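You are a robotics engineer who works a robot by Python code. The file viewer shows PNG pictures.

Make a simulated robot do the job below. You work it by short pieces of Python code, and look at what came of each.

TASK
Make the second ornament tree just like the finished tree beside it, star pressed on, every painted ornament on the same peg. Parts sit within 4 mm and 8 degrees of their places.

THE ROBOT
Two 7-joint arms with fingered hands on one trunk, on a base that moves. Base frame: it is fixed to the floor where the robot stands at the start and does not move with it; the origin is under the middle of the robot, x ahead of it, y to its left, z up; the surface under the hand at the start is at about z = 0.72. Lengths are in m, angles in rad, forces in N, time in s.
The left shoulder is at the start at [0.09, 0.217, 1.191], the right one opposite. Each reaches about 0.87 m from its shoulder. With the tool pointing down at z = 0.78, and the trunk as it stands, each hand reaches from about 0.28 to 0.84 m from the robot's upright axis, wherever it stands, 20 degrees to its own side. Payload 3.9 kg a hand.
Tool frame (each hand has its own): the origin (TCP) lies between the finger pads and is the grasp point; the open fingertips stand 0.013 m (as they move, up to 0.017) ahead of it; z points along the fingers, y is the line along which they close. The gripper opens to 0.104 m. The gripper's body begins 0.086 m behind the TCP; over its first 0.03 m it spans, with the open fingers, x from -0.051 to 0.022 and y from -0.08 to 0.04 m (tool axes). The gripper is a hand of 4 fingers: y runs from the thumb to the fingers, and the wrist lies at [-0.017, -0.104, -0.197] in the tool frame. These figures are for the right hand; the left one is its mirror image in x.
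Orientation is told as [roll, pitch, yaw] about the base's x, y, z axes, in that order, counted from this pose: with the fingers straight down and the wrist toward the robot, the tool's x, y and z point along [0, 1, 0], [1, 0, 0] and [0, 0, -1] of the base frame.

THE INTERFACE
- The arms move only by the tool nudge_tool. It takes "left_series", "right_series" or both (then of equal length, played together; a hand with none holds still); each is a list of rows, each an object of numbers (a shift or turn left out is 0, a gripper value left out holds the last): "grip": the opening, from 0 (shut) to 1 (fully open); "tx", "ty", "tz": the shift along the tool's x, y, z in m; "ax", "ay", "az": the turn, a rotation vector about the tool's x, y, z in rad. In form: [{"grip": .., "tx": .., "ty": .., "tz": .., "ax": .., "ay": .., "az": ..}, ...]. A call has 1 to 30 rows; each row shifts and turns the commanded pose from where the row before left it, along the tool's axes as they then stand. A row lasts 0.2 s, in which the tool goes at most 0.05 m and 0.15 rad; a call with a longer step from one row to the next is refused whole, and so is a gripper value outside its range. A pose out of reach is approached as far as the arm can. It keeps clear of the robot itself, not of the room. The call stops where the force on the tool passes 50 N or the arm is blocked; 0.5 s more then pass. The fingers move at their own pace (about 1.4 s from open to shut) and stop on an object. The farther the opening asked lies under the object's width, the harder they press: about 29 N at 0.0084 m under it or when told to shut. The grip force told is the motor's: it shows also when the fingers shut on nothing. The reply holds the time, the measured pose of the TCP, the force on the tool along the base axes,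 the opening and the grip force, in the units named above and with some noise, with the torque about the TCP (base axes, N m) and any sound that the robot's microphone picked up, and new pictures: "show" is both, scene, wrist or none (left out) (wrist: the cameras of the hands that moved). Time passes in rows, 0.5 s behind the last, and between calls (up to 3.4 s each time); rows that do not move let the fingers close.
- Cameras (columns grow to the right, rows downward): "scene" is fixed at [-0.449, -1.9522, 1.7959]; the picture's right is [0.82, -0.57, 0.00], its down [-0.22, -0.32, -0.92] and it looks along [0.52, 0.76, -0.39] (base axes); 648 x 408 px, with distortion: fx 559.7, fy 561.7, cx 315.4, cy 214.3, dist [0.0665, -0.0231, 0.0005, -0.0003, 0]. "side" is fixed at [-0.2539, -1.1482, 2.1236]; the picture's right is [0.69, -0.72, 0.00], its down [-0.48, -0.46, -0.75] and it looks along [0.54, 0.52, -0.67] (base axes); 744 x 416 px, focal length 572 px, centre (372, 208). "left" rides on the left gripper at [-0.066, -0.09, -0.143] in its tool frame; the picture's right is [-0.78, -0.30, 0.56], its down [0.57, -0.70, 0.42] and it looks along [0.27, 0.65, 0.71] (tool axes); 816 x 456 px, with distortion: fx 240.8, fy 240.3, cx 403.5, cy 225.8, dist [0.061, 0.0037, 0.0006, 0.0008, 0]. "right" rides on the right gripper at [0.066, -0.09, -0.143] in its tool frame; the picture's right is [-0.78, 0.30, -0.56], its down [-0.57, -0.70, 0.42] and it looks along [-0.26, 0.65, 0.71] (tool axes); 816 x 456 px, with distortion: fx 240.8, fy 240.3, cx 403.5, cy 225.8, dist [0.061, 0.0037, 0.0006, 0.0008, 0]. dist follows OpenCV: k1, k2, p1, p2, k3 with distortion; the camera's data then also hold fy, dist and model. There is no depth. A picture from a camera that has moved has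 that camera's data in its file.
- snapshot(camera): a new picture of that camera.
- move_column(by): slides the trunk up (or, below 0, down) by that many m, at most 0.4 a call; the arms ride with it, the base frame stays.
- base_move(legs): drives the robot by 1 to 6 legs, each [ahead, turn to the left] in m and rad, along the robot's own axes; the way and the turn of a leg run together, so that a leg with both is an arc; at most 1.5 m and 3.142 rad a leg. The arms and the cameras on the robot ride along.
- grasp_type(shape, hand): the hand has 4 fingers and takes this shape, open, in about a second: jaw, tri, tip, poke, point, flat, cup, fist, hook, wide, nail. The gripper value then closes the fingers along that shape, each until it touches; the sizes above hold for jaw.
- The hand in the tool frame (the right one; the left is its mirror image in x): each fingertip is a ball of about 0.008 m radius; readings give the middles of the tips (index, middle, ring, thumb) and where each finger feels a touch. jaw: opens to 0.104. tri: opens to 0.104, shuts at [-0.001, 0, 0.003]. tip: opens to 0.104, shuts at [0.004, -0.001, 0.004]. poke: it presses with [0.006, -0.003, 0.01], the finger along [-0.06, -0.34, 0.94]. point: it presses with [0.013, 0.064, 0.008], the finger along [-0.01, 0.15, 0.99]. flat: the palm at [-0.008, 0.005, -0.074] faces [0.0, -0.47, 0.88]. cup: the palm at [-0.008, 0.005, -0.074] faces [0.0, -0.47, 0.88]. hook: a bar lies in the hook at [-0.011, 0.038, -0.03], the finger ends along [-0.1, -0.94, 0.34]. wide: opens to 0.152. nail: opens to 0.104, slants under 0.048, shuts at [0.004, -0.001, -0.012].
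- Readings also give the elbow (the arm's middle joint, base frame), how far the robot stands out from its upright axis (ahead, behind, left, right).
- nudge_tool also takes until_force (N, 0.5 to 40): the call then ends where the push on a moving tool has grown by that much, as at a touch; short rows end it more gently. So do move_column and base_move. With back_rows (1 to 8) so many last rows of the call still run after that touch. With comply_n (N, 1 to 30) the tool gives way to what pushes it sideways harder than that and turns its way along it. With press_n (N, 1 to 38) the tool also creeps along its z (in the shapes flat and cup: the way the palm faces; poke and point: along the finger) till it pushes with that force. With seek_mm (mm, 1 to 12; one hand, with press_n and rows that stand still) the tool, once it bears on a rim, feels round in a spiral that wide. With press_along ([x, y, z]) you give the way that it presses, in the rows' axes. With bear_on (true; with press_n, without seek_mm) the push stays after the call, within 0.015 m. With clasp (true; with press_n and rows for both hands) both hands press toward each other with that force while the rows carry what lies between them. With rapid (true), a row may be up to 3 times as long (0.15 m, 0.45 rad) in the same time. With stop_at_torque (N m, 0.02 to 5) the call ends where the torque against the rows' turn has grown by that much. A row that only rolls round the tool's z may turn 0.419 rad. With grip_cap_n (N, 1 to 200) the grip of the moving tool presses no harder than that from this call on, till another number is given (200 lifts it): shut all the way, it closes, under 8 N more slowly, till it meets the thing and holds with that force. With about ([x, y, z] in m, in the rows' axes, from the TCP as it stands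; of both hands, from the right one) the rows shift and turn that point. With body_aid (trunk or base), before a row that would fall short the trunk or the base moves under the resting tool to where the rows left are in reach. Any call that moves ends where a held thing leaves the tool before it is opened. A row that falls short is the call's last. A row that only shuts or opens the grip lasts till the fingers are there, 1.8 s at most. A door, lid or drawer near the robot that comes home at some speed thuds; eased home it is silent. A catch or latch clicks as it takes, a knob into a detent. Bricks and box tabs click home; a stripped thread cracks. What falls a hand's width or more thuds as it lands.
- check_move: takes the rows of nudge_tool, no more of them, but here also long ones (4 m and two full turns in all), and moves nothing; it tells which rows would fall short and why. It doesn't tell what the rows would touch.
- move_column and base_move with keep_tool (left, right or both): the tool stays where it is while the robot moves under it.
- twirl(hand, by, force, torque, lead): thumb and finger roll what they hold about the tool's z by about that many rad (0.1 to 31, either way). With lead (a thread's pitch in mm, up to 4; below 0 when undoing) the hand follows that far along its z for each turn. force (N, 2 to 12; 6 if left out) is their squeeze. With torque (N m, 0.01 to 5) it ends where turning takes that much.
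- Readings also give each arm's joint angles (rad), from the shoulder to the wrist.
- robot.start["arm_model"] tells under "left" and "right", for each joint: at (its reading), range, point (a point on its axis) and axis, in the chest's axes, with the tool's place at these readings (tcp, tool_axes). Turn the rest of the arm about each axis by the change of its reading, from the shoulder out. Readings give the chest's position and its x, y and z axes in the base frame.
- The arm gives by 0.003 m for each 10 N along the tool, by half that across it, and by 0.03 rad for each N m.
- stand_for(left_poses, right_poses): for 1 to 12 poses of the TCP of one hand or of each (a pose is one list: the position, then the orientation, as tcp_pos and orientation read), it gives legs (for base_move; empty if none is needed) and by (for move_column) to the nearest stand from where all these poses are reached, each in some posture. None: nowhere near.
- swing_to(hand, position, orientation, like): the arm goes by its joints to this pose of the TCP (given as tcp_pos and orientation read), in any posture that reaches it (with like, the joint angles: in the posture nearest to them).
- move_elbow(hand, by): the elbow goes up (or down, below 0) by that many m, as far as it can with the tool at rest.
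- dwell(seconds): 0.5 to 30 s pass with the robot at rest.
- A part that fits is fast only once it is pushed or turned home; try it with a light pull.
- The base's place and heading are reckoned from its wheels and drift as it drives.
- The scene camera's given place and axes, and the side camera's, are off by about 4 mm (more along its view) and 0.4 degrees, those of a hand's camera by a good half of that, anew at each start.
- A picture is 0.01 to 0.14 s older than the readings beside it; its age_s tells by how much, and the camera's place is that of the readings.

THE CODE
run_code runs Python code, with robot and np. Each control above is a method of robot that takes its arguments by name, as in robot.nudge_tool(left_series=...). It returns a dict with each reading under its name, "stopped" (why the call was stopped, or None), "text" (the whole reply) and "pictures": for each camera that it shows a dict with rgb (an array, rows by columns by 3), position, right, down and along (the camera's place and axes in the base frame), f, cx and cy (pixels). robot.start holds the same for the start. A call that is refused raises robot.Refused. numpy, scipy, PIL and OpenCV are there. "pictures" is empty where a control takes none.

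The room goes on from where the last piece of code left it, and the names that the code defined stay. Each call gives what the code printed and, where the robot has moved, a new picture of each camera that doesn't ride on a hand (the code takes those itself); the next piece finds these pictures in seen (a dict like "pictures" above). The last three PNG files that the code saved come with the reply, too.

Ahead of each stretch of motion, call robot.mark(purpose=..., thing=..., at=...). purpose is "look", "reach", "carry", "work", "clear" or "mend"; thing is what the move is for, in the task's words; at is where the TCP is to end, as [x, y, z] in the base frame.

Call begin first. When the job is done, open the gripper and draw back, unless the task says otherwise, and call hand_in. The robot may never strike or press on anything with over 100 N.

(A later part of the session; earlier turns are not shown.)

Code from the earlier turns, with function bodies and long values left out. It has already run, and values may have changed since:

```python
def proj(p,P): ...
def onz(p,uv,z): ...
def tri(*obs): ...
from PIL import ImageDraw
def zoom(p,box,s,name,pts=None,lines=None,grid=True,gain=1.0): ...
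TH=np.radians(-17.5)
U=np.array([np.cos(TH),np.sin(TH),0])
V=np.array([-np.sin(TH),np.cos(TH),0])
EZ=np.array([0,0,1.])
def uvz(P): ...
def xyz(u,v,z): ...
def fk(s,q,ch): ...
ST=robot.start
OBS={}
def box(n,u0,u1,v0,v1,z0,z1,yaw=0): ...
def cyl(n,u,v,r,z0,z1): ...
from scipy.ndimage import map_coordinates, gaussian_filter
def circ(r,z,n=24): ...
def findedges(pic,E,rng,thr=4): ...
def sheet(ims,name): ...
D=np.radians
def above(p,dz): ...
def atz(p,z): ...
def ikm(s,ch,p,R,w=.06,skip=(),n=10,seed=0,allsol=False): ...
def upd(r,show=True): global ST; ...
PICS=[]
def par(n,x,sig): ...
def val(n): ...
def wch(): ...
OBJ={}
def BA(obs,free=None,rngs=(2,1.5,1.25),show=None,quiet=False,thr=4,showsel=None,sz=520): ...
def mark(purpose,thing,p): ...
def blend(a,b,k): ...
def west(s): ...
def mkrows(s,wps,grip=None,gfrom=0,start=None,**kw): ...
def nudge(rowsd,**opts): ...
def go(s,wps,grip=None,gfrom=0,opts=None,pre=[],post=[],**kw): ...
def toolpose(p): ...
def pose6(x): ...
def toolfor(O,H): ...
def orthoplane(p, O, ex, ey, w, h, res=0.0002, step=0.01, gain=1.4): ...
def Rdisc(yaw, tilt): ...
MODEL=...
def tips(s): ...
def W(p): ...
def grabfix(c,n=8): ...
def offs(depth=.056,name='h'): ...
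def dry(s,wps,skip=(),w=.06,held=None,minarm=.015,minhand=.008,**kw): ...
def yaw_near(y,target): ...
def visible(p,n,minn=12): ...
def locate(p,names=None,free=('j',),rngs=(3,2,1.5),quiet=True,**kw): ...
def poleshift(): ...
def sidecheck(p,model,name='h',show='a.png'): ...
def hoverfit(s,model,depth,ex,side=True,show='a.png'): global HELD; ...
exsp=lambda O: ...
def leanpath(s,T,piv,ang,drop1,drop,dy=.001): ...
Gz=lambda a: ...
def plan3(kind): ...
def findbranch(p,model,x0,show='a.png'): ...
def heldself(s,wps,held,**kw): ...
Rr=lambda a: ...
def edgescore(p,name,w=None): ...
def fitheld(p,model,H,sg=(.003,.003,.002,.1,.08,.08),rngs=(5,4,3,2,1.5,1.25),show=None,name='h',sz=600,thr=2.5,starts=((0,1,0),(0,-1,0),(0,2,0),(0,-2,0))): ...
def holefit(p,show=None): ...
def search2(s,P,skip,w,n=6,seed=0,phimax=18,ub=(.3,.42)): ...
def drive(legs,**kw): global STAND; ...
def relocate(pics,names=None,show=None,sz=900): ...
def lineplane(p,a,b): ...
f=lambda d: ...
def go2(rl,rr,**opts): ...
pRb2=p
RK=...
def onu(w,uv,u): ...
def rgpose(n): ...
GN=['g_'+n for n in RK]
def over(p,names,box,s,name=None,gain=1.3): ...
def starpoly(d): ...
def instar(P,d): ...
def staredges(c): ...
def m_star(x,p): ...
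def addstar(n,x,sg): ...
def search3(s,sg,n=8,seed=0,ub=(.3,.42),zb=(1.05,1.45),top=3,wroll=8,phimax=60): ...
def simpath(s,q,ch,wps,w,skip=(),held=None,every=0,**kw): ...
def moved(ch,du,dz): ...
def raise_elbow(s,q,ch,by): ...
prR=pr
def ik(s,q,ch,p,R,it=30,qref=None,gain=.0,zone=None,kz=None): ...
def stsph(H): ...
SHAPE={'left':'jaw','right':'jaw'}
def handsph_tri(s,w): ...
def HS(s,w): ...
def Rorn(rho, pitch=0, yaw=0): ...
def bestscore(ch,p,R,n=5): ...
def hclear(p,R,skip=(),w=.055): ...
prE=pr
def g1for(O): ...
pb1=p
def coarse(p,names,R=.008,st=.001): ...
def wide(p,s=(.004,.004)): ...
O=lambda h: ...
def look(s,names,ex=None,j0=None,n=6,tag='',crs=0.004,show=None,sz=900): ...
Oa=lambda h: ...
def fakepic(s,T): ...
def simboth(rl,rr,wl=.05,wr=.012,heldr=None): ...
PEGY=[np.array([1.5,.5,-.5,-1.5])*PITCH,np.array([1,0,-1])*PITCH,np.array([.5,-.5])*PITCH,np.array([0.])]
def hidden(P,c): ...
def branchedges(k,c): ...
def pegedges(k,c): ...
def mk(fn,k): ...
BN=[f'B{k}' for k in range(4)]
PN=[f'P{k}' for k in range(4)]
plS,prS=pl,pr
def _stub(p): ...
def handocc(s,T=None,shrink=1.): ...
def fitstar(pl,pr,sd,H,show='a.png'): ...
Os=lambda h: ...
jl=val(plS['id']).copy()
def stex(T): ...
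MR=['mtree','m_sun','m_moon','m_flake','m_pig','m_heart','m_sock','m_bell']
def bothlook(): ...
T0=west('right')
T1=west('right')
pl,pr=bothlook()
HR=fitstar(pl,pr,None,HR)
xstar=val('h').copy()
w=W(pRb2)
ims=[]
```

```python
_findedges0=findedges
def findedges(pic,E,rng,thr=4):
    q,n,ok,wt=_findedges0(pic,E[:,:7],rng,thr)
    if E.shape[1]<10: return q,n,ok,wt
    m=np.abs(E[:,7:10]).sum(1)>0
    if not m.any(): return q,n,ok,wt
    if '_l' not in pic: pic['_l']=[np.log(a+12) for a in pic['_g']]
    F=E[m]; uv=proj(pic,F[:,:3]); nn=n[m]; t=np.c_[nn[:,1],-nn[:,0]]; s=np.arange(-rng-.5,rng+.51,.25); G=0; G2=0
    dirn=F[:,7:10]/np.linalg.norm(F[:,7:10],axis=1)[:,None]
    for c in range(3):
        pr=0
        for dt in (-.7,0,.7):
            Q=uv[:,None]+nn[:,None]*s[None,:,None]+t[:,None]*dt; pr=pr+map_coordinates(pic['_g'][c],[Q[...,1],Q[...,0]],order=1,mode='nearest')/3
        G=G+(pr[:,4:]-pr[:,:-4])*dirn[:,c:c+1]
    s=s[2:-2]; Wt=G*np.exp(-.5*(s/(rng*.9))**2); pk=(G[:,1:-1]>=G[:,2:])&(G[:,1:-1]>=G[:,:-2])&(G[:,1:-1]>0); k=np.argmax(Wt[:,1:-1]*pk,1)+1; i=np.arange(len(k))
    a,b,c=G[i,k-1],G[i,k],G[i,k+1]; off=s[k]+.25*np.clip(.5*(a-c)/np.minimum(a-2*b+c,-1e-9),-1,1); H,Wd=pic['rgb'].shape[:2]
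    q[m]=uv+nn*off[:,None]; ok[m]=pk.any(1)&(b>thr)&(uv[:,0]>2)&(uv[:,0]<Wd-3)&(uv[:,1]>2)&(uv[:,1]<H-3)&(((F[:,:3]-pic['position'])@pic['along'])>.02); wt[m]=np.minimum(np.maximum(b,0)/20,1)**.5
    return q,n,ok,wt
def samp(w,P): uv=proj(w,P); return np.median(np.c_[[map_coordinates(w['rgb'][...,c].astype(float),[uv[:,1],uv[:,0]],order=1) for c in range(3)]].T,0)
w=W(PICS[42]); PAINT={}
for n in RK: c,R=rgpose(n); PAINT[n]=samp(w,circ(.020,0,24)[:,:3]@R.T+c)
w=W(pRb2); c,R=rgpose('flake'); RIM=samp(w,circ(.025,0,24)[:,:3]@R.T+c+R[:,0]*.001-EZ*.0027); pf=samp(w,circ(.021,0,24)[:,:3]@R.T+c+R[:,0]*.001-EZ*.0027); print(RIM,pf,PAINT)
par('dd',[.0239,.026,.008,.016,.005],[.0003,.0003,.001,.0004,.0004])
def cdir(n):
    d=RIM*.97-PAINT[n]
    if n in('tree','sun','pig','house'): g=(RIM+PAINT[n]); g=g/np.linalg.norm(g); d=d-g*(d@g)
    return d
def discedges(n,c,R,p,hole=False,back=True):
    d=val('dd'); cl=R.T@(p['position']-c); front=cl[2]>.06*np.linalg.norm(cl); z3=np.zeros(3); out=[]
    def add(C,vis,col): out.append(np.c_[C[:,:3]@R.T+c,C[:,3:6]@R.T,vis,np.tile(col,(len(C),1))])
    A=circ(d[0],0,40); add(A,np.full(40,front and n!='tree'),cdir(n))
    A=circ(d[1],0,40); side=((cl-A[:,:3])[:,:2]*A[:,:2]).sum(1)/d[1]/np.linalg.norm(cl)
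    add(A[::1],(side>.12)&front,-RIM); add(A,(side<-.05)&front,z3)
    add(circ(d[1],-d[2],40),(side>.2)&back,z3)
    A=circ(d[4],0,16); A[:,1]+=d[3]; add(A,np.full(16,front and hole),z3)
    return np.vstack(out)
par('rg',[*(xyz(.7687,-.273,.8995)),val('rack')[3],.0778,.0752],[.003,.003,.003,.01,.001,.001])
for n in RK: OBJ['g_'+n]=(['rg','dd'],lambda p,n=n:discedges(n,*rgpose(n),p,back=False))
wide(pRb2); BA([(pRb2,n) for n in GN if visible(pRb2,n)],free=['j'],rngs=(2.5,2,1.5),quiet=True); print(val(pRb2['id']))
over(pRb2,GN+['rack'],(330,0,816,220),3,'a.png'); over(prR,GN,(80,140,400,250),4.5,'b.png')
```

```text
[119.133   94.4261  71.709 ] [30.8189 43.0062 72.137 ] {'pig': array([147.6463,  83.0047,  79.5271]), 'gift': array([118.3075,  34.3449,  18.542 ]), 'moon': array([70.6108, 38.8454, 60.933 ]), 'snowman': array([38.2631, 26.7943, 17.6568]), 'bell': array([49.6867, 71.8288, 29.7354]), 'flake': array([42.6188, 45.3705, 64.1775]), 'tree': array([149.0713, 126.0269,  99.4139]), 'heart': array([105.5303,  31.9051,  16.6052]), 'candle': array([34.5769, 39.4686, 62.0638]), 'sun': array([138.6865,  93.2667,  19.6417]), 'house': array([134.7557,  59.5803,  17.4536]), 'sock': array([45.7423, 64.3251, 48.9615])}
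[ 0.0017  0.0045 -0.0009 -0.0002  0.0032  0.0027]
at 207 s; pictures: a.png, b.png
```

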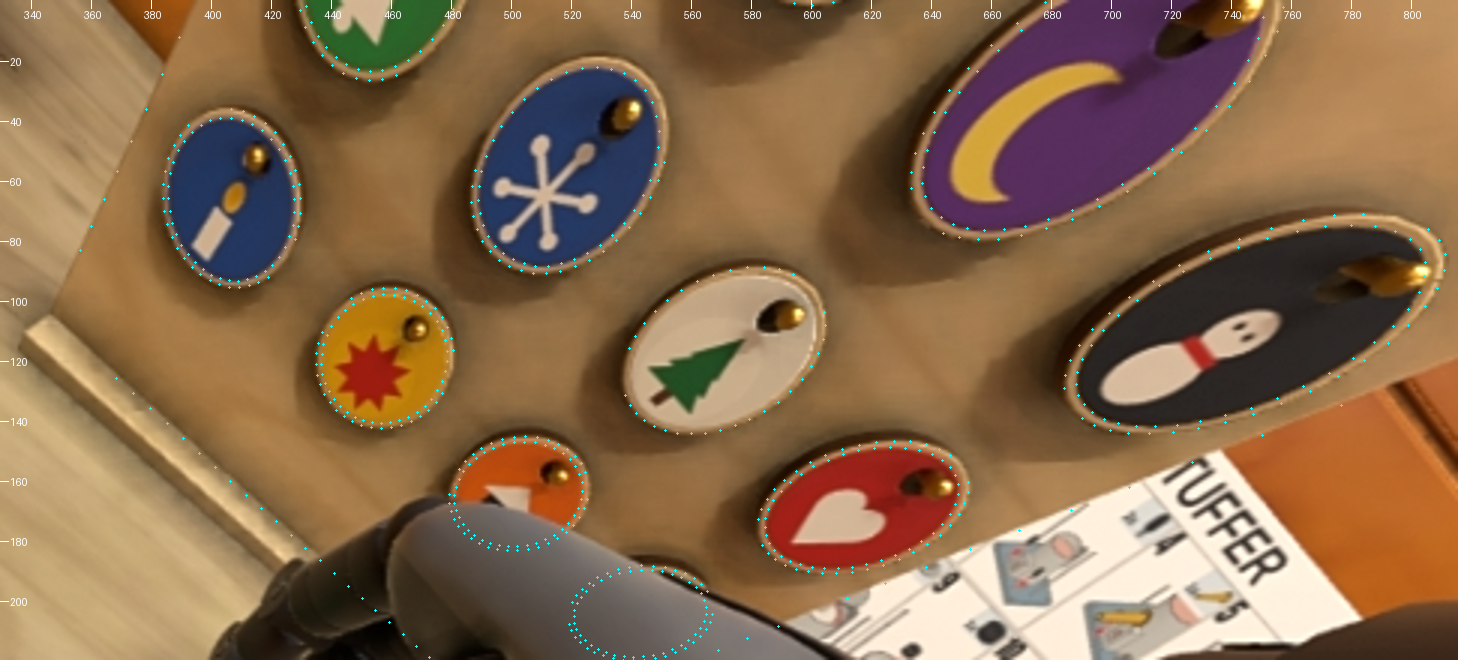

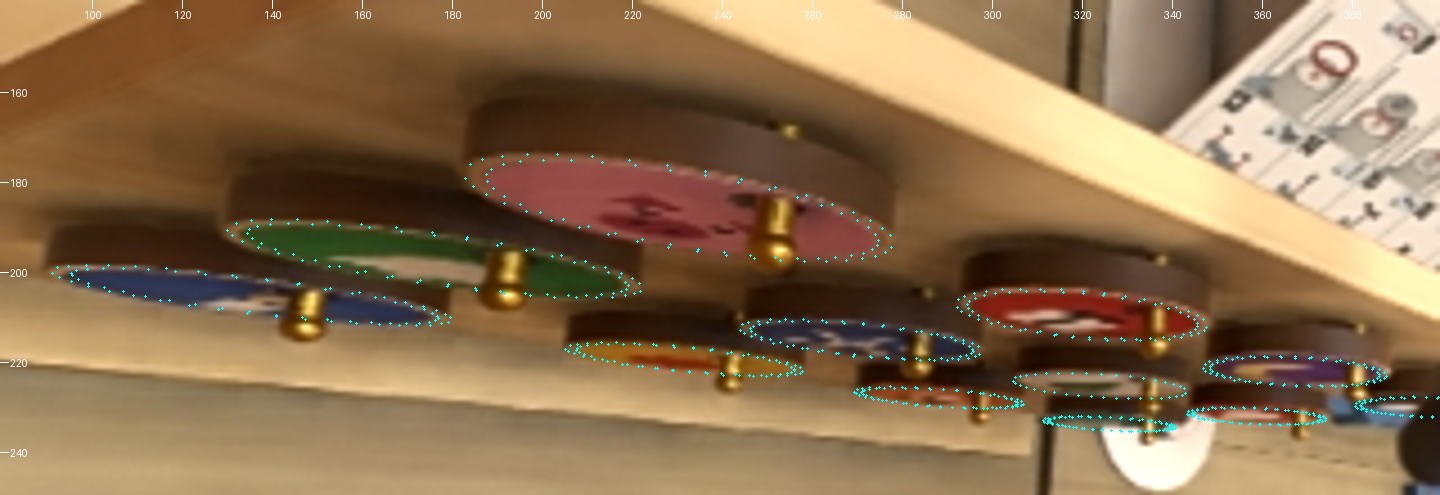

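```python
for n in RK: OBJ['gb_'+n]=(['rg','dd'],lambda p,n=n:discedges(n,*rgpose(n),p,back=True))
prE['extra']=[stex(toolpose(prE))]; wide(prE); print(coarse(prE,GN,R=.006)); wide(PICS[42])
L=[(q,n) for q in (pRb2,PICS[42],prE,pb1) for n in GN+['rack'] if visible(q,n)]+[(prR,n) for n in ['gb_pig','gb_gift','gb_moon','g_bell','g_candle','g_flake','rack','star']]+[(pRb2,'b2')]+[(pb1,n) for n in BN[:3]+['mtree','m_moon','m_sock']]+[(prS,n) for n in BN+MR+['g_gift','g_moon','g_flake','g_heart','rack']]+[(PICS[42],n) for n in ['b2','m_sock','m_snowman','m_heart','B0']]
BA(L,free=['j','rg','dd','rack'],rngs=(2,1.5,1.25,1.25),quiet=True,thr=3)
print(uvz(val('rg')[:3]),np.degrees(val('rg')[3]-TH),val('rg')[4:],val('dd'),uvz(val('rack')[:3]),np.degrees(val('rack')[3]-TH),val('rack')[4:])
w=W(prR); ims=[]
for n in ['pig','gift']:
    c,R=rgpose(n); a=c+EZ*.0185; e=np.cross(a-w['position'],R[:,2]); e/=np.linalg.norm(e); ims.append(orthoplane(w,a,-R[:,2],e,.036,.03,res=.00005,step=.002))
sheet(ims,'a.png'); print([(q['id'],(val(q['id'])*1000).round(1)) for q in (pRb2,PICS[42],prE,prR,prS,pb1)])
```

```text
(np.float64(7.578307907768155), np.float64(0.004999999999999999), np.float64(0.003000000000000001))
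[ 0.7698 -0.2737  0.8979] 0.2389077447530467 [0.0782 0.0752] [0.0238 0.0261 0.0081 0.016  0.005 ] [ 0.7808 -0.1137  1.0164] 0.21279110310098973 [0.3194 0.0136 0.2881]
[('j58', array([1.6, 4.6, 0.1, 1.5, 4.9, 1.4])), ('j53', array([3.3, 3.5, 1.3, 0.4, 0.9, 1.1])), ('j82', array([ 1. ,  1.3,  5.2, -1.1, -0.9, -1.2])), ('j68', array([ 1. ,  1. ,  5. , -5. ,  2.5,  2.7])), ('j96', array([0.1, 1.4, 3.8, 2.7, 2.8, 1.1])), ('j88', array([ 3.6, -4.6, -2.3,  0.8,  1.9, -1.1]))]
at 207 s; pictures: a.png
```

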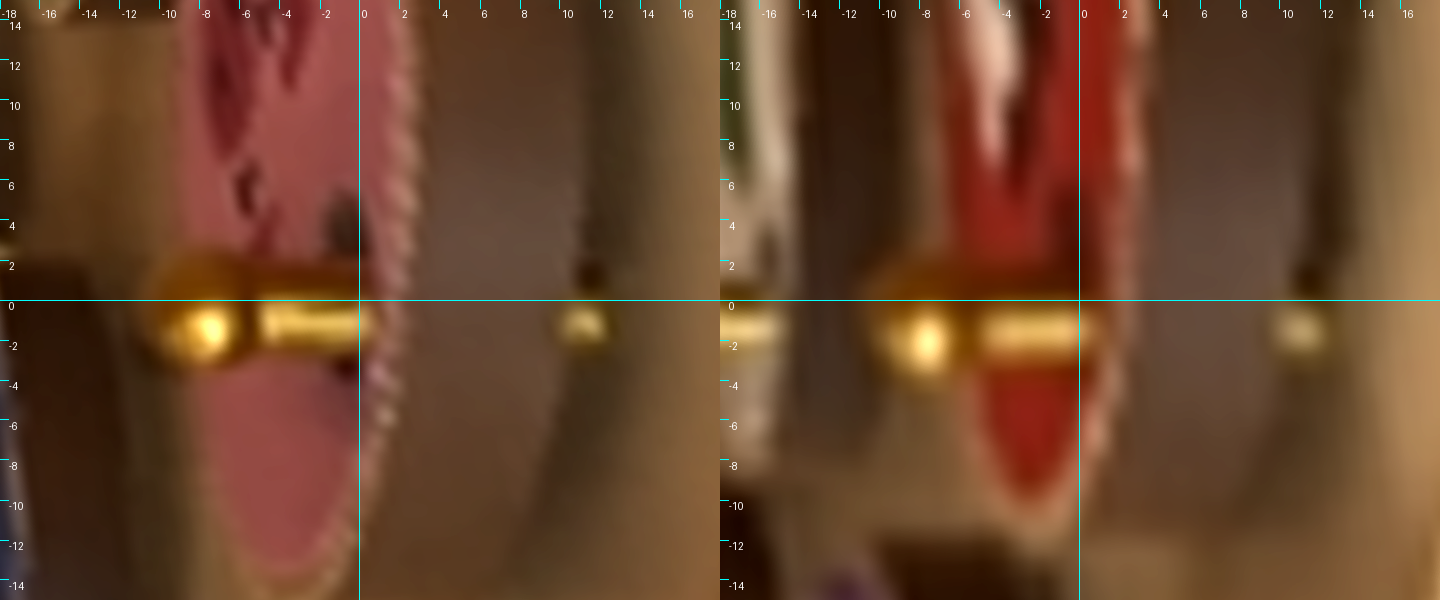

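```python
sc=grabfix('scene'); X,res=tri((W(sc),(330,335)),(W(prE),(357.5,329.5))); print('pot top',uvz(X),res)
for nm,uv,z in [('red ring',(277,272),.74),('white cap',(243,345),.73),('white cap2',(298,218),.73),('card corner near',(356,153),.72)]: print(nm,uvz(onz(W(prE),uv,z)))
X,res=tri((W(sc),(441,239)),(W(prE),(411,89))); print('card top left',uvz(X),res)
X,res=tri((W(sc),(397,309)),(W(prE),(343,148))); print('card bottom left',uvz(X),res)
# hole visibility: draw the disc on a real picture of the half-open right hand
w=W(pRb2); T=toolpose(pRb2); im=zoom(w,(350,200,470,330),8,None,gain=1.6); dr=ImageDraw.Draw(im)
def dot(P,col):
    for u,v in proj(w,P@T[1].T+T[0]): X,Y=(u-350+.5)*8,(v-200+.5)*8; dr.ellipse([X-2,Y-2,X+2,Y+2],fill=col)
c=np.array([-.0002,.0032,.0023]); dot(circ(.026,0,48)[:,:3]+c,'cyan')
for rho,col in [(90,'red'),(120,'yellow'),(150,'lime'),(180,'magenta')]: dot(circ(.005,0,16)[:,:3]+c+.016*np.array([np.cos(D(rho)),-np.sin(D(rho)),0]),col)
im.save('a.png')
```

```text
pot top [ 0.5918 -0.6932  0.8354] [array([ 0., -0.]), array([-0.,  0.])]
red ring [ 0.6644 -0.5145  0.74  ]
white cap [ 0.5338 -0.5189  0.73  ]
white cap2 [ 0.7903 -0.5161  0.73  ]
card corner near [ 1.0854 -0.6203  0.72  ]
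card top left [ 1.0587 -0.4747  0.9807] [array([ 0.4, -1. ]), array([-1.3,  1.3])]
card bottom left [ 0.9278 -0.5012  0.7832] [array([  9.1, -10.2]), array([-12.9,  14.9])]
at 207 s; pictures: a.png
```

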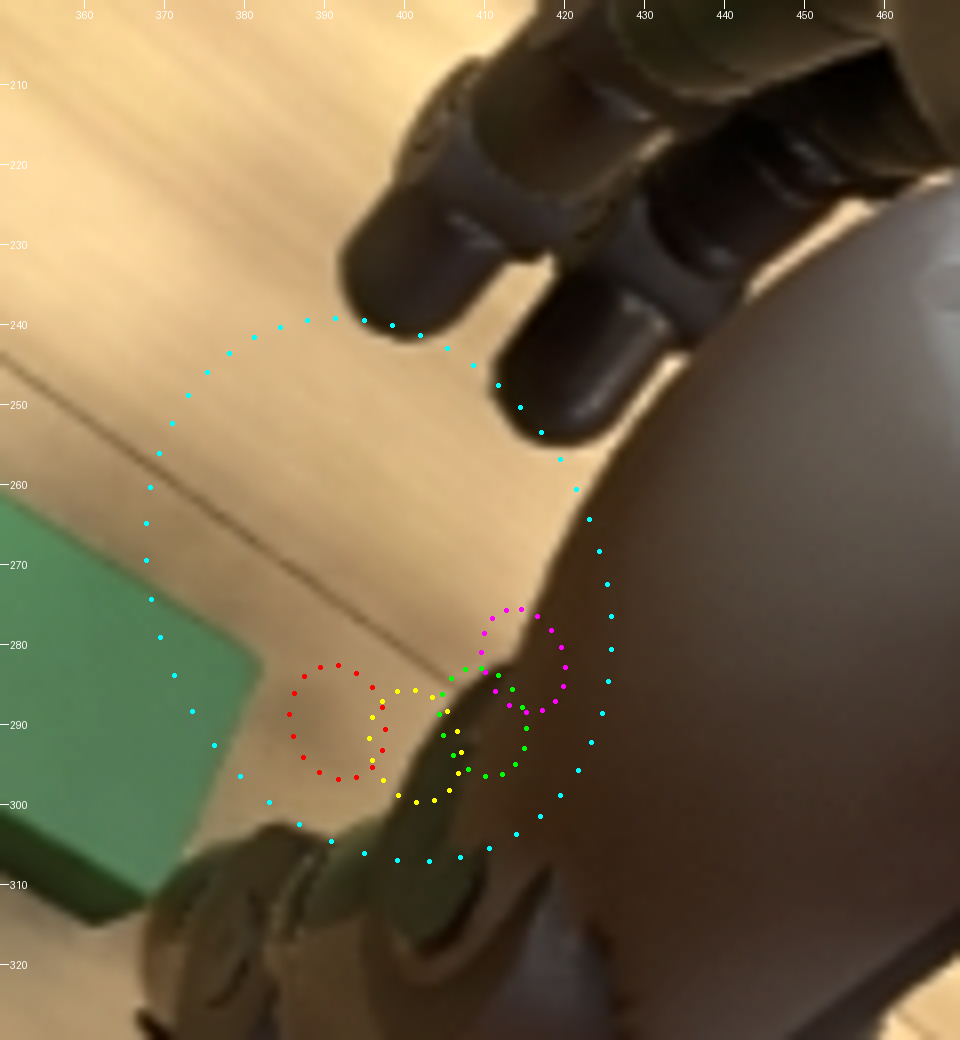

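```python
OBS.pop('cup'); cyl('pot',.592,-.693,.08,.72,.845); box('lowstuff',.47,.86,-.62,-.465,.72,.758); box('farstuff',.45,1.1,-1.2,-.78,.72,1.0)
OBS['nstar']=('b',np.array([.66,.072,1.115]),np.array([.008,.041,.052]),0.); cyl('sock_',.66,.072,.016,1.06,1.087)
OBS['t1']=('b',np.array([.6495,.072,1.0544]),np.array([.0275,.036,.0095]),0.)
HDC=np.array([-.0002,.0032,.0021])     # front-face centre of a held disc in the tool frame
def pegpose(n):
    k=MODEL[n][0]; o,R=pose6(val(f'T{k}')); y=PEGY[k][np.abs(PEGY[k]-MODEL[n][1]).argmin()]; return o+R@[-.016,y,-.009],R   # peg root, branch axes
def hangpose(n,gap=.0036):
    a,R=pegpose(n); Rd=Rdisc(np.arctan2(R[1,0],R[0,0]),0); return a+Rd[:,2]*(gap+.0081)-EZ*.0185,Rd
def Hdisc(rho):
    Rd=Rdisc(TH,0); return (HDC.copy(),Rorn(D(rho)).T@Rd)
RHO=dict(pig=100,moon=100,tree=100,sun=100,flake=105,sock=100,snowman=168,heart=168,bell=110,house=100)
def back(T,d,up=0): return (T[0]-U*d+EZ*up,T[1])
def transfer(Ta,Tb,ub=.585):
    # from in front of the rack to in front of the tree (or back)
    a=uvz(Ta[0]); b=uvz(Tb[0]); return Ta,Tb
SHAPE['right']='tri'; ch=wch()
for n in ['pig','sun','bell','heart']:
    H=Hdisc(RHO[n]); Ta=toolfor(rgpose(n),H); Tb=toolfor(hangpose(n),H)
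    for T,nm in ((Ta,'pick'),(back(Tb,.035),'hover')):
        sol=ikm('right',ch,*T,w=.055,n=16,allsol=True); seen_=[]
        for e in sol:
            key=(np.sign(e[1][5]),)
            if key in seen_: continue
            seen_.append(key); print(n,nm,round(e[0],2),e[1].round(2),round(e[2],2),round(e[3],3),e[5].round(2))
SHAPE['right']='jaw'
```

```text
pig pick 2.02 [ 0.68  0.73 -0.81  1.81  0.28 -1.06 -1.99] 0.71 0.118 [ 0.31 -0.38  1.02]
pig pick 0.9 [ 0.81  0.84 -0.69  1.65 -2.55  0.98  0.92] 0.31 0.127 [ 0.33 -0.4   1.06]
pig hover 1.78 [ 1.37  0.41 -1.84  1.89  0.24 -1.38 -0.87] 0.62 0.168 [ 0.42 -0.25  1.13]
pig hover 0.06 [ 1.24  0.41 -1.42  1.78 -2.84  1.41  1.83] 0.02 0.148 [ 0.41 -0.26  1.1 ]
sun pick 2.56 [ 0.88  0.97 -1.48  1.51 -0.04 -0.52 -1.25] 1.01 0.128 [ 0.32 -0.42  1.08]
sun pick 0.68 [ 0.44  0.66 -0.45  1.4  -2.62  0.64  0.54] 0.24 0.123 [ 0.26 -0.38  0.97]
sun hover 1.14 [ 1.31  0.53 -1.42  2.11  0.38 -1.59 -1.24] 0.4 0.185 [ 0.41 -0.29  1.13]
sun hover 0.61 [ 1.28  0.5  -1.08  1.95 -2.65  1.59  1.55] 0.21 0.178 [ 0.41 -0.28  1.13]
bell pick 2.35 [ 1.13  0.99 -1.61  1.69  0.09 -0.59 -1.07] 0.82 0.12 [ 0.35 -0.41  1.13]
bell pick 0.8 [ 0.59  0.7  -0.56  1.55 -2.58  0.77  0.84] 0.28 0.108 [ 0.29 -0.38  1.  ]
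bell hover 1.18 [ 1.16  0.01 -1.81  1.34  0.1  -1.21 -0.79] 0.41 0.136 [ 0.38 -0.16  1.04]
bell hover 0.08 [ 1.35 -0.02 -1.63  1.26 -2.84  1.17  2.16] 0.03 0.151 [ 0.4  -0.13  1.09]
heart pick 2.02 [ 0.75  1.21 -1.34  1.25  0.73  0.68 -1.1 ] 1.22 0.101 [ 0.26 -0.47  1.1 ]
heart pick 1.79 [ 1.21  1.16 -1.89  0.94 -2.24 -0.9   2.29] 0.63 0.103 [ 0.32 -0.44  1.17]
heart hover 1.2 [ 1.09  0.4  -1.95  1.48 -0.87 -1.    0.63] 0.62 0.06 [ 0.39 -0.27  1.05]
heart hover 0.09 [ 0.66  0.45 -1.29  1.76  2.4   0.71  2.97] 0.03 0.082 [ 0.31 -0.31  0.97]
at 207 s; pictures: none, as the robot has not moved
```

```python
JR=np.array([.0015,.0025,.003,0,.002,.001])
Tr=west('right'); w1=[(above(Tr[0],.045)+V*.005,Tr[1]),(above(Tr[0],.075)-V*.03,Tr[1]),(above(Tr[0],.075)-V*.13-U*.01,Tr[1])]
k1=dict(vmax=.035,blend=.02)
print(dry('right',w1,w=.042,minhand=-.01,**k1))
q=np.array(ST['right_joint angles']); q=simpath('right',q,ch,[Tr]+w1,.042,every=1,**k1); qa=q.copy()
SHAPE['right']='tri'
n='pig'; Ta=toolfor(rgpose(n),Hdisc(RHO[n])); pre=back(Ta,.03,.002); far=back(Ta,.075,.012)
qb,e,F=ik('right',np.array([1.0,.8,-1.35,1.9,.15,-1.,-1.55]),ch,*far); print(qb.round(2),e)
w2=[fk('right',qa+(qb-qa)*f,ch)[:2] for f in (.25,.5,.75)]; print([uvz(a[0]).round(3) for a in w2])
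w2=w2+[far,pre]; k2=dict(vmax=.04,wmax=.14,blend=.03)
q=simpath('right',qa,ch,[w1[-1]]+w2,.07,every=3,**k2); SHAPE['right']='jaw'
```

```text
right n=8 err=0.000 arm=(0.136, 'nstar', 13, 0) hand=(0.011, 'nstar', 7, 0) held=(9,) jm=(0.47, 6, 2) q=[ 2.19  0.79 -1.68  1.73  1.48 -1.5   0.96] elb=[ 0.35 -0.28  1.38]
True
    0 [0.657 0.081 1.134] [ 2.15  0.33 -1.68  1.36  1.48 -1.5   1.04] [ 0.38 -0.16  1.34] ((0.136, 'nstar', 13), (0.011, 'nstar', 7), (0.51, 6))
    1 [0.657 0.08  1.161] [ 2.17  0.34 -1.66  1.33  1.51 -1.52  0.99] [ 0.38 -0.16  1.35] ((0.157, 'nstar', 13), (0.011, 'nstar', 7), (0.48, 6))
    2 [0.657 0.062 1.182] [ 2.19  0.4  -1.65  1.36  1.52 -1.54  0.96] [ 0.37 -0.17  1.36] ((0.171, 'nstar', 13), (0.011, 'nstar', 7), (0.47, 6))
    3 [0.656 0.037 1.192] [ 2.2   0.49 -1.65  1.44  1.52 -1.54  0.96] [ 0.37 -0.2   1.37] ((0.18, 'nstar', 13), (0.015, 'nstar', 7), (0.47, 6))
    4 [0.653 0.008 1.193] [ 2.2   0.59 -1.66  1.55  1.5  -1.53  0.96] [ 0.37 -0.23  1.38] ((0.182, 'nstar', 13), (0.017, 'nstar', 7), (0.48, 6))
    5 [ 0.65  -0.021  1.193] [ 2.19  0.69 -1.67  1.65  1.49 -1.52  0.96] [ 0.36 -0.25  1.38] ((0.183, 'nstar', 13), (0.037, 'nstar', 6), (0.49, 6))
    6 [ 0.648 -0.042  1.193] [ 2.19  0.76 -1.68  1.71  1.48 -1.51  0.96] [ 0.36 -0.27  1.38] ((0.184, 'nstar', 13), (0.053, 'nstar', 5), (0.5, 6))
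    7 [ 0.647 -0.05   1.193] [ 2.19  0.79 -1.68  1.73  1.48 -1.5   0.96] [ 0.35 -0.28  1.38] ((0.185, 'nstar', 13), (0.06, 'nstar', 5), (0.5, 6))
right n 8 arm (0.136, 'nstar', 13) hand (0.011, 'nstar', 7) held (9,) jm (0.47, 6) err 0.0 q [ 2.19  0.79 -1.68  1.73  1.48 -1.5   0.96] elb [ 0.35 -0.28  1.38]
[ 0.93  1.14 -1.24  2.14  0.29 -1.02 -1.51] 2.5868513152043415e-10
[array([ 0.682, -0.089,  1.119]), array([ 0.706, -0.123,  1.059]), array([ 0.712, -0.147,  1.016])]
    0 [ 0.651 -0.055  1.185] [ 2.17  0.79 -1.69  1.75  1.45 -1.47  0.89] [ 0.36 -0.28  1.38] ((0.176, 'nstar', 13), (0.057, 'nstar', 4), (0.53, 6))
    3 [ 0.672 -0.078  1.14 ] [ 2.1   0.84 -1.76  1.82  1.34 -1.31  0.55] [ 0.36 -0.3   1.36] ((0.134, 'nstar', 13), (0.031, 'nstar', 0), (0.69, 6))
    6 [ 0.69  -0.101  1.099] [ 2.04  0.89 -1.84  1.89  1.21 -1.16  0.23] [ 0.36 -0.32  1.34] ((0.107, 'nstar', 13), (0.043, 'nstar', 0), (0.63, 4))
    9 [ 0.705 -0.122  1.062] [ 1.99  0.94 -1.94  1.95  1.04 -1.   -0.07] [ 0.36 -0.34  1.33] ((0.096, 'nstar', 12), (0.051, 'rack', 19), (0.56, 4))
    12 [ 0.71  -0.137  1.034] [ 1.96  0.99 -2.06  2.02  0.81 -0.88 -0.3 ] [ 0.36 -0.36  1.32] ((0.109, 'nstar', 12), (0.034, 'rackorn', 19), (0.49, 4))
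    15 [ 0.708 -0.149  1.01 ] [ 1.94  1.04 -2.19  2.07  0.54 -0.79 -0.51] [ 0.35 -0.37  1.31] ((0.139, 'nstar', 12), (0.034, 'rackorn', 19), (0.38, 3))
    18 [ 0.695 -0.155  0.993] [ 1.92  1.08 -2.31  2.11  0.25 -0.75 -0.7 ] [ 0.34 -0.39  1.31] ((0.167, 't1', 12), (0.05, 'rackorn', 19), (0.26, 3))
    21 [ 0.737 -0.157  0.978] [ 1.87  1.01 -2.31  1.93  0.2  -0.64 -0.75] [ 0.36 -0.37  1.29] ((0.146, 't2', 12), (0.009, 'rackorn', 7), (0.26, 3))
right n 22 arm (0.096, 'nstar', 12) hand (0.009, 'rackorn', 7) held (9,) jm (0.24, 3) err 0.0 q [ 1.87  1.01 -2.31  1.93  0.2  -0.64 -0.75] elb [ 0.36 -0.37  1.29]
at 207 s; pictures: scene, side
```

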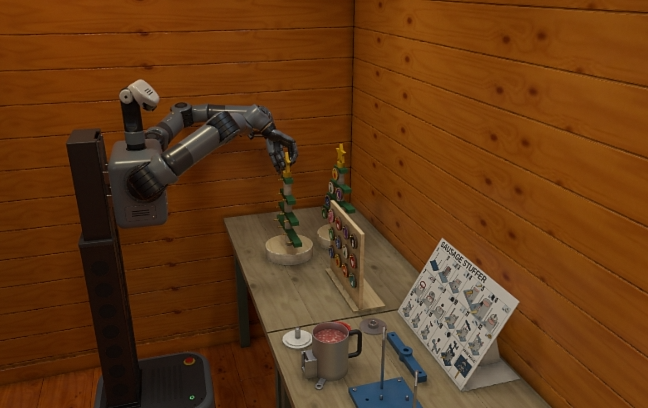

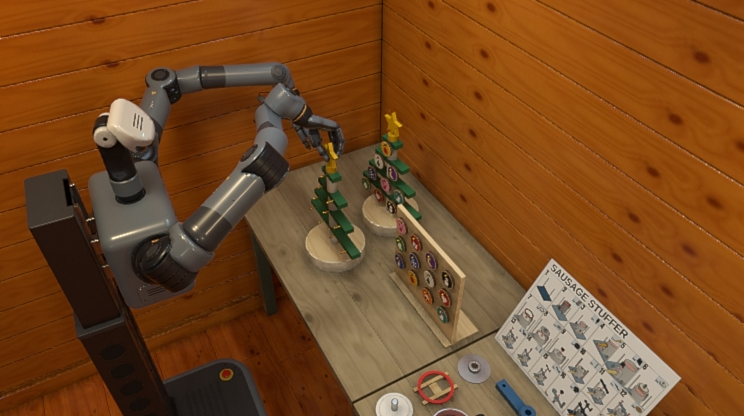

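```python
ORDER=['pig','moon','tree','flake','sun','snowman','heart','sock','house','bell']
US=.582   # TCP plane for travel in front of the tree
def atu(T,u): p=uvz(T[0]); return (T[0]+U*(u-p[0]),T[1])
def mid(Ta,Tb,v,u):
    a=uvz(Ta[0]); b=uvz(Tb[0]); f=np.clip((v-a[1])/(b[1]-a[1]),0,1); M=blend(Ta,Tb,f); return atu(M,u)
def totree(Ta,Tb):
    # Ta: just off the rack's peg; Tb: hover before the tree's peg
    w=[back(Ta,.025)]; vb=uvz(Tb[0])[1]; vg=min(-.125,vb-.06)
    w.append(mid(Ta,Tb,min(vg,uvz(Ta[0])[1]+.6*(vb-uvz(Ta[0])[1])) if uvz(Ta[0])[1]<vg else uvz(Ta[0])[1]+.02,US+.012))
    w.append(mid(Ta,Tb,vb-.025,US)); w.append(Tb); return w
def torack(Tb,Ta):
    # Tb: at the tree's peg, open; Ta: before the rack's disc
    vb=uvz(Tb[0])[1]; va=uvz(Ta[0])[1]; vg=min(-.135,vb-.07)
    return [atu(Tb,US+.012),mid(Tb,Ta,vb-.03,US),mid(Tb,Ta,max(vg,va+.01),US+.012),back(Ta,.03),Ta]
SHAPE['right']='tri'
def simall(q,Tcur,verbose=True):
    for i,n in enumerate(ORDER):
        H=Hdisc(RHO[n]); Ta=toolfor(rgpose(n),H); Tb=toolfor(hangpose(n),H); pre=back(Ta,.03,.002); hov=back(Tb,.029,.0025)
        print(n,end=' ')
        if i: q=simpath('right',q,ch,[atu(Tcur,.61)]+torack(Tcur,pre)[1:],.056,vmax=.04,blend=.03); print(' '*len(n),end=' ')
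        for T in (Ta,pre): q,e,F=ik('right',q,ch,*T)
        q=simpath('right',q,ch,[pre]+totree(pre,hov),.047,vmax=.04,blend=.03)
        q,e,F=ik('right',q,ch,*Tb); Tcur=Tb
    return q
for by in (0,-.15):
    print('elbow by',by); simall(raise_elbow('right',q,ch,by) if by else q.copy(),pre)
SHAPE['right']='jaw'
```

```text
elbow by 0
pig right n 11 arm (0.153, 't2', 12) hand (0.01, 't3', 44) held (9,) jm (0.16, 4) err 0.0 q [ 1.7   0.34 -2.08  1.91  0.43 -1.24 -0.59] elb [ 0.43 -0.2   1.21]
moon right n 14 arm (0.168, 't2', 12) hand (0.008, 'rackorn', 7) held (9,) jm (0.06, 3) err 0.0 q [ 1.83  1.35 -2.42  1.82 -0.18 -0.31 -0.65] elb [ 0.29 -0.44  1.29]
     right n 12 arm (0.164, 't1', 12) hand (0.01, 't2', 44) held (9,) jm (0.04, 3) err 0.0 q [ 1.93  0.52 -2.11  2.14  0.52 -1.19 -0.56] elb [ 0.41 -0.24  1.29]
tree right n 13 arm (0.168, 'rackorn', 12) hand (0.008, 'rackorn', 7) held (9,) jm (0.03, 3) err 0.0 q [ 1.63  1.22 -2.36  1.66 -0.49 -0.35 -0.33] elb [ 0.32 -0.43  1.25]
     right n 14 arm (0.163, 't1', 12) hand (0.01, 't2', 44) held (9,) jm (0.03, 3) err 0.0 q [ 1.93  0.3  -1.99  1.93  0.68 -1.22 -0.62] elb [ 0.41 -0.17  1.28]
flake right n 13 arm (0.168, 'rackorn', 12) hand (0.009, 'rackorn', 7) held (9,) jm (0.07, 3) err 0.0 q [ 1.69  1.08 -2.39  1.73 -0.34 -0.46 -0.29] elb [ 0.35 -0.4   1.25]
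      right n 14 arm (0.166, 't2', 12) hand (0.011, 't3', 44) held (9,) jm (0.09, 3) err 0.0 q [ 1.72  0.13 -2.02  1.7   0.52 -1.2  -0.54] elb [ 0.42 -0.15  1.2 ]
sun right n 14 arm (0.137, 't4', 12) hand (0.009, 'rackorn', 7) held (9,) jm (0.03, 3) err 0.0 q [ 1.59  0.87 -2.47  1.56 -0.39 -0.56 -0.17] elb [ 0.39 -0.37  1.21]
    right n 13 arm (0.145, 't4', 12) hand (0.01, 't1', 44) held (9,) jm (0.03, 3) err 0.0 q [ 2.16  0.53 -2.03  2.16  0.75 -1.09 -0.64] elb [ 0.38 -0.22  1.36]
snowman right n 15 arm (0.157, 'pot', 12) hand (0.008, 'rackorn', 7) held (9,) jm (0.09, 4) err 0.0 q [ 1.38  1.43 -1.91  1.28 -2.32 -0.77  2.33] elb [ 0.27 -0.47  1.23]
        right n 15 arm (0.06, 'table', 11) hand (0.007, 't4', 44) held (9,) jm (0.56, 5) err 0.0 q [ 0.85  0.68 -1.7   1.59 -1.15 -0.8   0.6 ] elb [ 0.34 -0.36  1.02]
heart right n 15 arm (0.062, 'table', 11) hand (0.008, 'rackorn', 7) held (9,) jm (0.65, 5) err 0.0 q [ 1.21  1.27 -1.91  1.1  -2.21 -0.88  2.21] elb [ 0.3  -0.46  1.18]
      right n 16 arm (0.056, 'table', 11) hand (0.009, 't4', 44) held (9,) jm (0.66, 3) err 0.0 q [ 0.83  0.44 -1.65  1.45 -1.05 -0.8   0.46] elb [ 0.34 -0.3   0.99]
sock right n 16 arm (0.06, 'table', 11) hand (0.008, 'rackorn', 7) held (9,) jm (0.6, 4) err 0.0 q [ 1.    1.26 -1.67  1.31 -1.16 -0.1  -0.01] elb [ 0.28 -0.47  1.15]
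     right n 13 arm (0.126, 'lowstuff', 11) hand (0.009, 't3', 44) held (9,) jm (0.22, 3) err 0.0 q [ 1.56  0.62 -2.08  2.07  0.21 -1.26 -0.68] elb [ 0.42 -0.29  1.19]
house right n 12 arm (0.139, 'lowstuff', 11) hand (0.008, 'rackorn', 7) held (9,) jm (0.25, 3) err 0.0 q [ 1.33  1.13 -2.16  1.48 -0.61 -0.38 -0.28] elb [ 0.33 -0.43  1.18]
      right n 11 arm (0.141, 'lowstuff', 11) hand (0.008, 't4', 44) held (9,) jm (0.24, 3) err 0.0 q [ 1.4   0.63 -2.17  1.94 -0.   -1.19 -0.61] elb [ 0.41 -0.31  1.15]
bell right n 9 arm (0.129, 't3', 12) hand (0.009, 'rackorn', 7) held (9,) jm (0.33, 3) err 0.0 q [ 1.54  1.   -2.14  1.77 -0.13 -0.57 -0.51] elb [ 0.37 -0.39  1.22]
     right n 14 arm (0.137, 't3', 12) hand (0.012, 't4', 44) held (9,) jm (0.32, 4) err 0.0 q [ 1.37 -0.01 -1.97  1.36  0.27 -1.16 -0.61] elb [ 0.4  -0.14  1.09]
elbow by -0.15
pig right n 11 arm (0.159, 't2', 13) hand (0.01, 't3', 44) held (9,) jm (0.16, 4) err 0.0 q [ 1.04  0.4  -1.58  1.84  0.05 -1.44 -1.18] elb [ 0.38 -0.27  1.04]
moon right n 14 arm (0.164, 't2', 12) hand (0.008, 'rackorn', 7) held (9,) jm (0.18, 4) err 0.0 q [ 1.08  1.45 -1.48  1.94  0.37 -0.51 -1.51] elb [ 0.26 -0.48  1.19]
     right n 12 arm (0.16, 't1', 12) hand (0.01, 't2', 44) held (9,) jm (0.12, 4) err 0.0 q [ 1.15  0.59 -1.51  2.08  0.19 -1.51 -1.2 ] elb [ 0.39 -0.31  1.09]
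tree right n 13 arm (0.161, 'rackorn', 12) hand (0.008, 'rackorn', 7) held (9,) jm (0.18, 4) err 0.0 q [ 0.98  1.33 -1.54  1.78  0.06 -0.44 -1.27] elb [ 0.27 -0.48  1.16]
     right n 14 arm (0.159, 't1', 12) hand (0.01, 't2', 44) held (9,) jm (0.2, 4) err 0.0 q [ 1.21  0.32 -1.5   1.86  0.23 -1.55 -1.2 ] elb [ 0.41 -0.24  1.08]
flake right n 13 arm (0.162, 'rackorn', 12) hand (0.009, 'rackorn', 7) held (9,) jm (0.22, 4) err 0.0 q [ 1.    1.2  -1.53  1.82  0.07 -0.56 -1.2 ] elb [ 0.3  -0.46  1.14]
      right n 14 arm (0.162, 't2', 12) hand (0.011, 't3', 44) held (9,) jm (0.28, 4) err 0.0 q [ 1.07  0.17 -1.56  1.61  0.06 -1.4  -1.12] elb [ 0.38 -0.2   1.03]
sun right n 14 arm (0.132, 'table', 11) hand (0.009, 'rackorn', 7) held (9,) jm (0.42, 4) err 0.0 q [ 0.96  1.06 -1.63  1.62 -0.14 -0.56 -1.06] elb [ 0.31 -0.44  1.11]
    right n 13 arm (0.134, 'table', 11) hand (0.01, 't1', 44) held (9,) jm (0.22, 4) err 0.0 q [ 1.34  0.54 -1.43  2.1   0.41 -1.56 -1.22] elb [ 0.42 -0.29  1.14]
snowman right n 15 arm (0.134, 'pot', 11) hand (0.008, 'rackorn', 7) held (9,) jm (0.05, 4) err 0.0 q [ 0.28  1.1  -0.46  1.35 -0.28  0.6  -0.4 ] elb [ 0.2  -0.47  1.05]
        right n 15 arm (0.081, 'table', 11) hand (0.007, 't4', 44) held (9,) jm (0.51, 2) err 0.0 q [-0.11  0.11 -0.69  1.6  -0.81  0.   -0.92] elb [ 0.1  -0.23  0.88]
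heart right n 15 arm (0.08, 'lowstuff', 11) hand (0.008, 'rackorn', 7) held (9,) jm (0.56, 2) err 0.0 q [ 0.28  0.93 -0.45  1.17 -0.33  0.68 -0.53] elb [ 0.21 -0.44  1.  ]
      right n 16 arm (0.081, 'lowstuff', 11) hand (0.009, 't4', 44) held (9,) jm (0.23, 2) err 0.0 q [-0.14 -0.17 -0.68  1.43 -0.93  0.01 -1.03] elb [ 0.11 -0.15  0.89]
sock right n 16 arm (0.088, 'table', 11) hand (0.008, 'rackorn', 7) held (9,) jm (0.32, 2) err 0.0 q [ 0.62  1.22 -1.24  1.46 -0.13 -0.19 -1.29] elb [ 0.24 -0.48  1.09]
     right n 13 arm (0.104, 'lowstuff', 11) hand (0.009, 't3', 44) held (9,) jm (0.34, 4) err 0.0 q [ 0.75  0.6  -1.39  2.01 -0.12 -1.37 -1.4 ] elb [ 0.32 -0.34  1.  ]
house right n 12 arm (0.13, 'table', 11) hand (0.008, 'rackorn', 7) held (9,) jm (0.37, 4) err 0.0 q [ 0.67  1.14 -1.28  1.58 -0.08 -0.4  -1.34] elb [ 0.26 -0.46  1.08]
      right n 11 arm (0.128, 'table', 11) hand (0.008, 't4', 44) held (9,) jm (0.48, 4) err 0.0 q [ 0.59  0.66 -1.4   1.89 -0.28 -1.17 -1.35] elb [ 0.28 -0.37  0.98]
bell right n 9 arm (0.13, 't3', 13) hand (0.009, 'rackorn', 7) held (9,) jm (0.33, 4) err 0.0 q [ 0.77  0.96 -1.2   1.82  0.13 -0.73 -1.43] elb [ 0.3  -0.43  1.06]
     right n 14 arm (0.136, 'table', 11) hand (0.012, 't4', 44) held (9,) jm (0.32, 4) err 0.0 q [ 0.77 -0.04 -1.45  1.26 -0.25 -1.17 -1.17] elb [ 0.32 -0.16  0.96]
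at 207 s; pictures: none, as the robot has not moved
```

```python
Tr=west('right'); w1=[(above(Tr[0],.045)+V*.005,Tr[1]),(above(Tr[0],.075)-V*.03,Tr[1]),(above(Tr[0],.06)-V*.19-U*.0,Tr[1])]
if dry('right',w1,w=.042,minhand=.005,**k1):
    mark('clear','star',w1[-1][0]); rows,_=mkrows('right',w1,**k1); nudge({'right':[{'grip':.4},{},{}]+rows})
    n='pig'; Ta=toolfor(rgpose(n),Hdisc(RHO[n])); pre=back(Ta,.03,.002); far=back(Ta,.075,.012)
    mark('reach','pig ornament',Ta[0]); upd(robot.grasp_type(shape='tri',hand='right'),False); SHAPE['right']='tri'; tips('right')
    qa=np.array(ST['right_joint angles']); ch=wch()
    for by in (0,-.1):
        q=raise_elbow('right',qa,ch,by) if by else qa
        qb,e,F=ik('right',np.array([1.4,.9,-1.8,2.,.2,-.85,-1.05]),ch,*far)
        w2=[fk('right',q+(qb-q)*f,ch)[:2] for f in (.33,.66)]; w2=[(a[0]-U*.01-V*.01,a[1]) for a in w2]+[far,pre]
        simpath('right',q,ch,[west('right')]+w2,.07,every=6,**k2)
    pl=look('left',BN+PN,None,jl,crs=.002); addstar('h',xstar,[.002,.002,.002,.05,.03,.03]); sd=grabfix('side'); BA([(pl,'h'),(sd,'h')],free=['h'],rngs=(2,1.5,1.25),quiet=True,thr=2.5); offs(0)
    sheet([over(pl,['h']+BN,(200,50,400,200),4.5),zoom(sd,(300,100,430,280),3.8,None,gain=1.2)],'a.png')
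```

```text
right n=9 err=0.000 arm=(0.137, 'nstar', 13, 0) hand=(0.011, 'nstar', 7, 0) held=(9,) jm=(0.47, 6, 2) q=[ 2.15  0.94 -1.73  1.83  1.42 -1.44  0.91] elb=[ 0.34 -0.32  1.37]
  vs plan mm [ 0.6 -1.  -1.1] deg [0.1 0.  0.1]
right uvz [ 0.6579 -0.1115  1.1766] F [-0.4, -0.1, 1.5] T [-0.02, 0.0, 0.04] w 0.0404 ff 0.1 q [ 2.15  0.94 -1.73  1.84  1.41 -1.44  0.92] elb [ 0.34 -0.32  1.38] chz 1.1719
  t 210.7 stopped: None right joints allow a turn about the tool's z of: [1.745, -1.92]
  tips [[0.0126, 0.0587, 0.0038], [-0.0109, 0.0597, 0.004], [-0.0293, -0.0075, -0.0506], [0.0002, -0.0598, 0.0006]] []
    0 [ 0.661 -0.117  1.171] [ 2.14  0.95 -1.74  1.85  1.38 -1.42  0.85] [ 0.34 -0.33  1.37] ((0.171, 'nstar', 13), (0.098, 'nstar', 0), (0.59, 6))
    6 [ 0.692 -0.177  1.105] [ 2.05  1.06 -1.95  2.01  1.03 -1.15  0.23] [ 0.34 -0.37  1.35] ((0.141, 'nstar', 12), (0.078, 'rack', 7), (0.5, 4))
    12 [ 0.707 -0.19   1.046] [ 2.    1.1  -2.18  2.09  0.61 -0.9  -0.29] [ 0.34 -0.38  1.33] ((0.148, 'nstar', 12), (0.034, 'rackorn', 19), (0.39, 3))
    18 [ 0.703 -0.158  0.987] [ 1.95  1.05 -2.38  2.07  0.17 -0.7  -0.68] [ 0.35 -0.38  1.31] ((0.165, 't2', 12), (0.043, 'rackorn', 19), (0.18, 3))
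right n 21 arm (0.135, 'nstar', 12) hand (0.009, 'rackorn', 7) held (9,) jm (0.18, 3) err 0.0 q [ 1.91  0.98 -2.36  1.93  0.19 -0.63 -0.69] elb [ 0.36 -0.36  1.3 ]
    0 [ 0.661 -0.116  1.172] [ 1.69  0.89 -1.22  1.82  1.09 -1.75  0.75] [ 0.39 -0.34  1.27] ((0.168, 'nstar', 11), (0.098, 'nstar', 0), (0.26, 6))
    6 [ 0.694 -0.171  1.115] [ 1.62  1.05 -1.46  2.    0.8  -1.43  0.09] [ 0.36 -0.39  1.26] ((0.135, 'nstar', 13), (0.084, 'rack', 7), (0.52, 4))
    12 [ 0.709 -0.184  1.058] [ 1.58  1.16 -1.7   2.1   0.51 -1.13 -0.5 ] [ 0.34 -0.42  1.25] ((0.148, 'nstar', 12), (0.038, 'rackorn', 7), (0.42, 4))
    18 [ 0.704 -0.158  0.987] [ 1.57  1.18 -1.95  2.09  0.26 -0.83 -1.05] [ 0.34 -0.42  1.24] ((0.169, 't2', 12), (0.043, 'rackorn', 19), (0.42, 4))
right n 21 arm (0.134, 'nstar', 12) hand (0.009, 'rackorn', 7) held (9,) jm (0.26, 6) err 0.0 q [ 1.56  1.11 -1.94  1.96  0.29 -0.75 -1.08] elb [ 0.35 -0.41  1.23]
 located by ['B0', 'B1', 'B2', 'B3', 'P0', 'P1', 'P2', 'P3'] j [ 1.1  3.1 -1.8 -5.3  2.7  0.4] score 0.6
 hole mouth - pole top, uvz mm [ -0.1   0.7 -16.5] yaw diff 1.5 tilt [0.5 0.2]
at 212 s; pictures: scene, side, a.png
```

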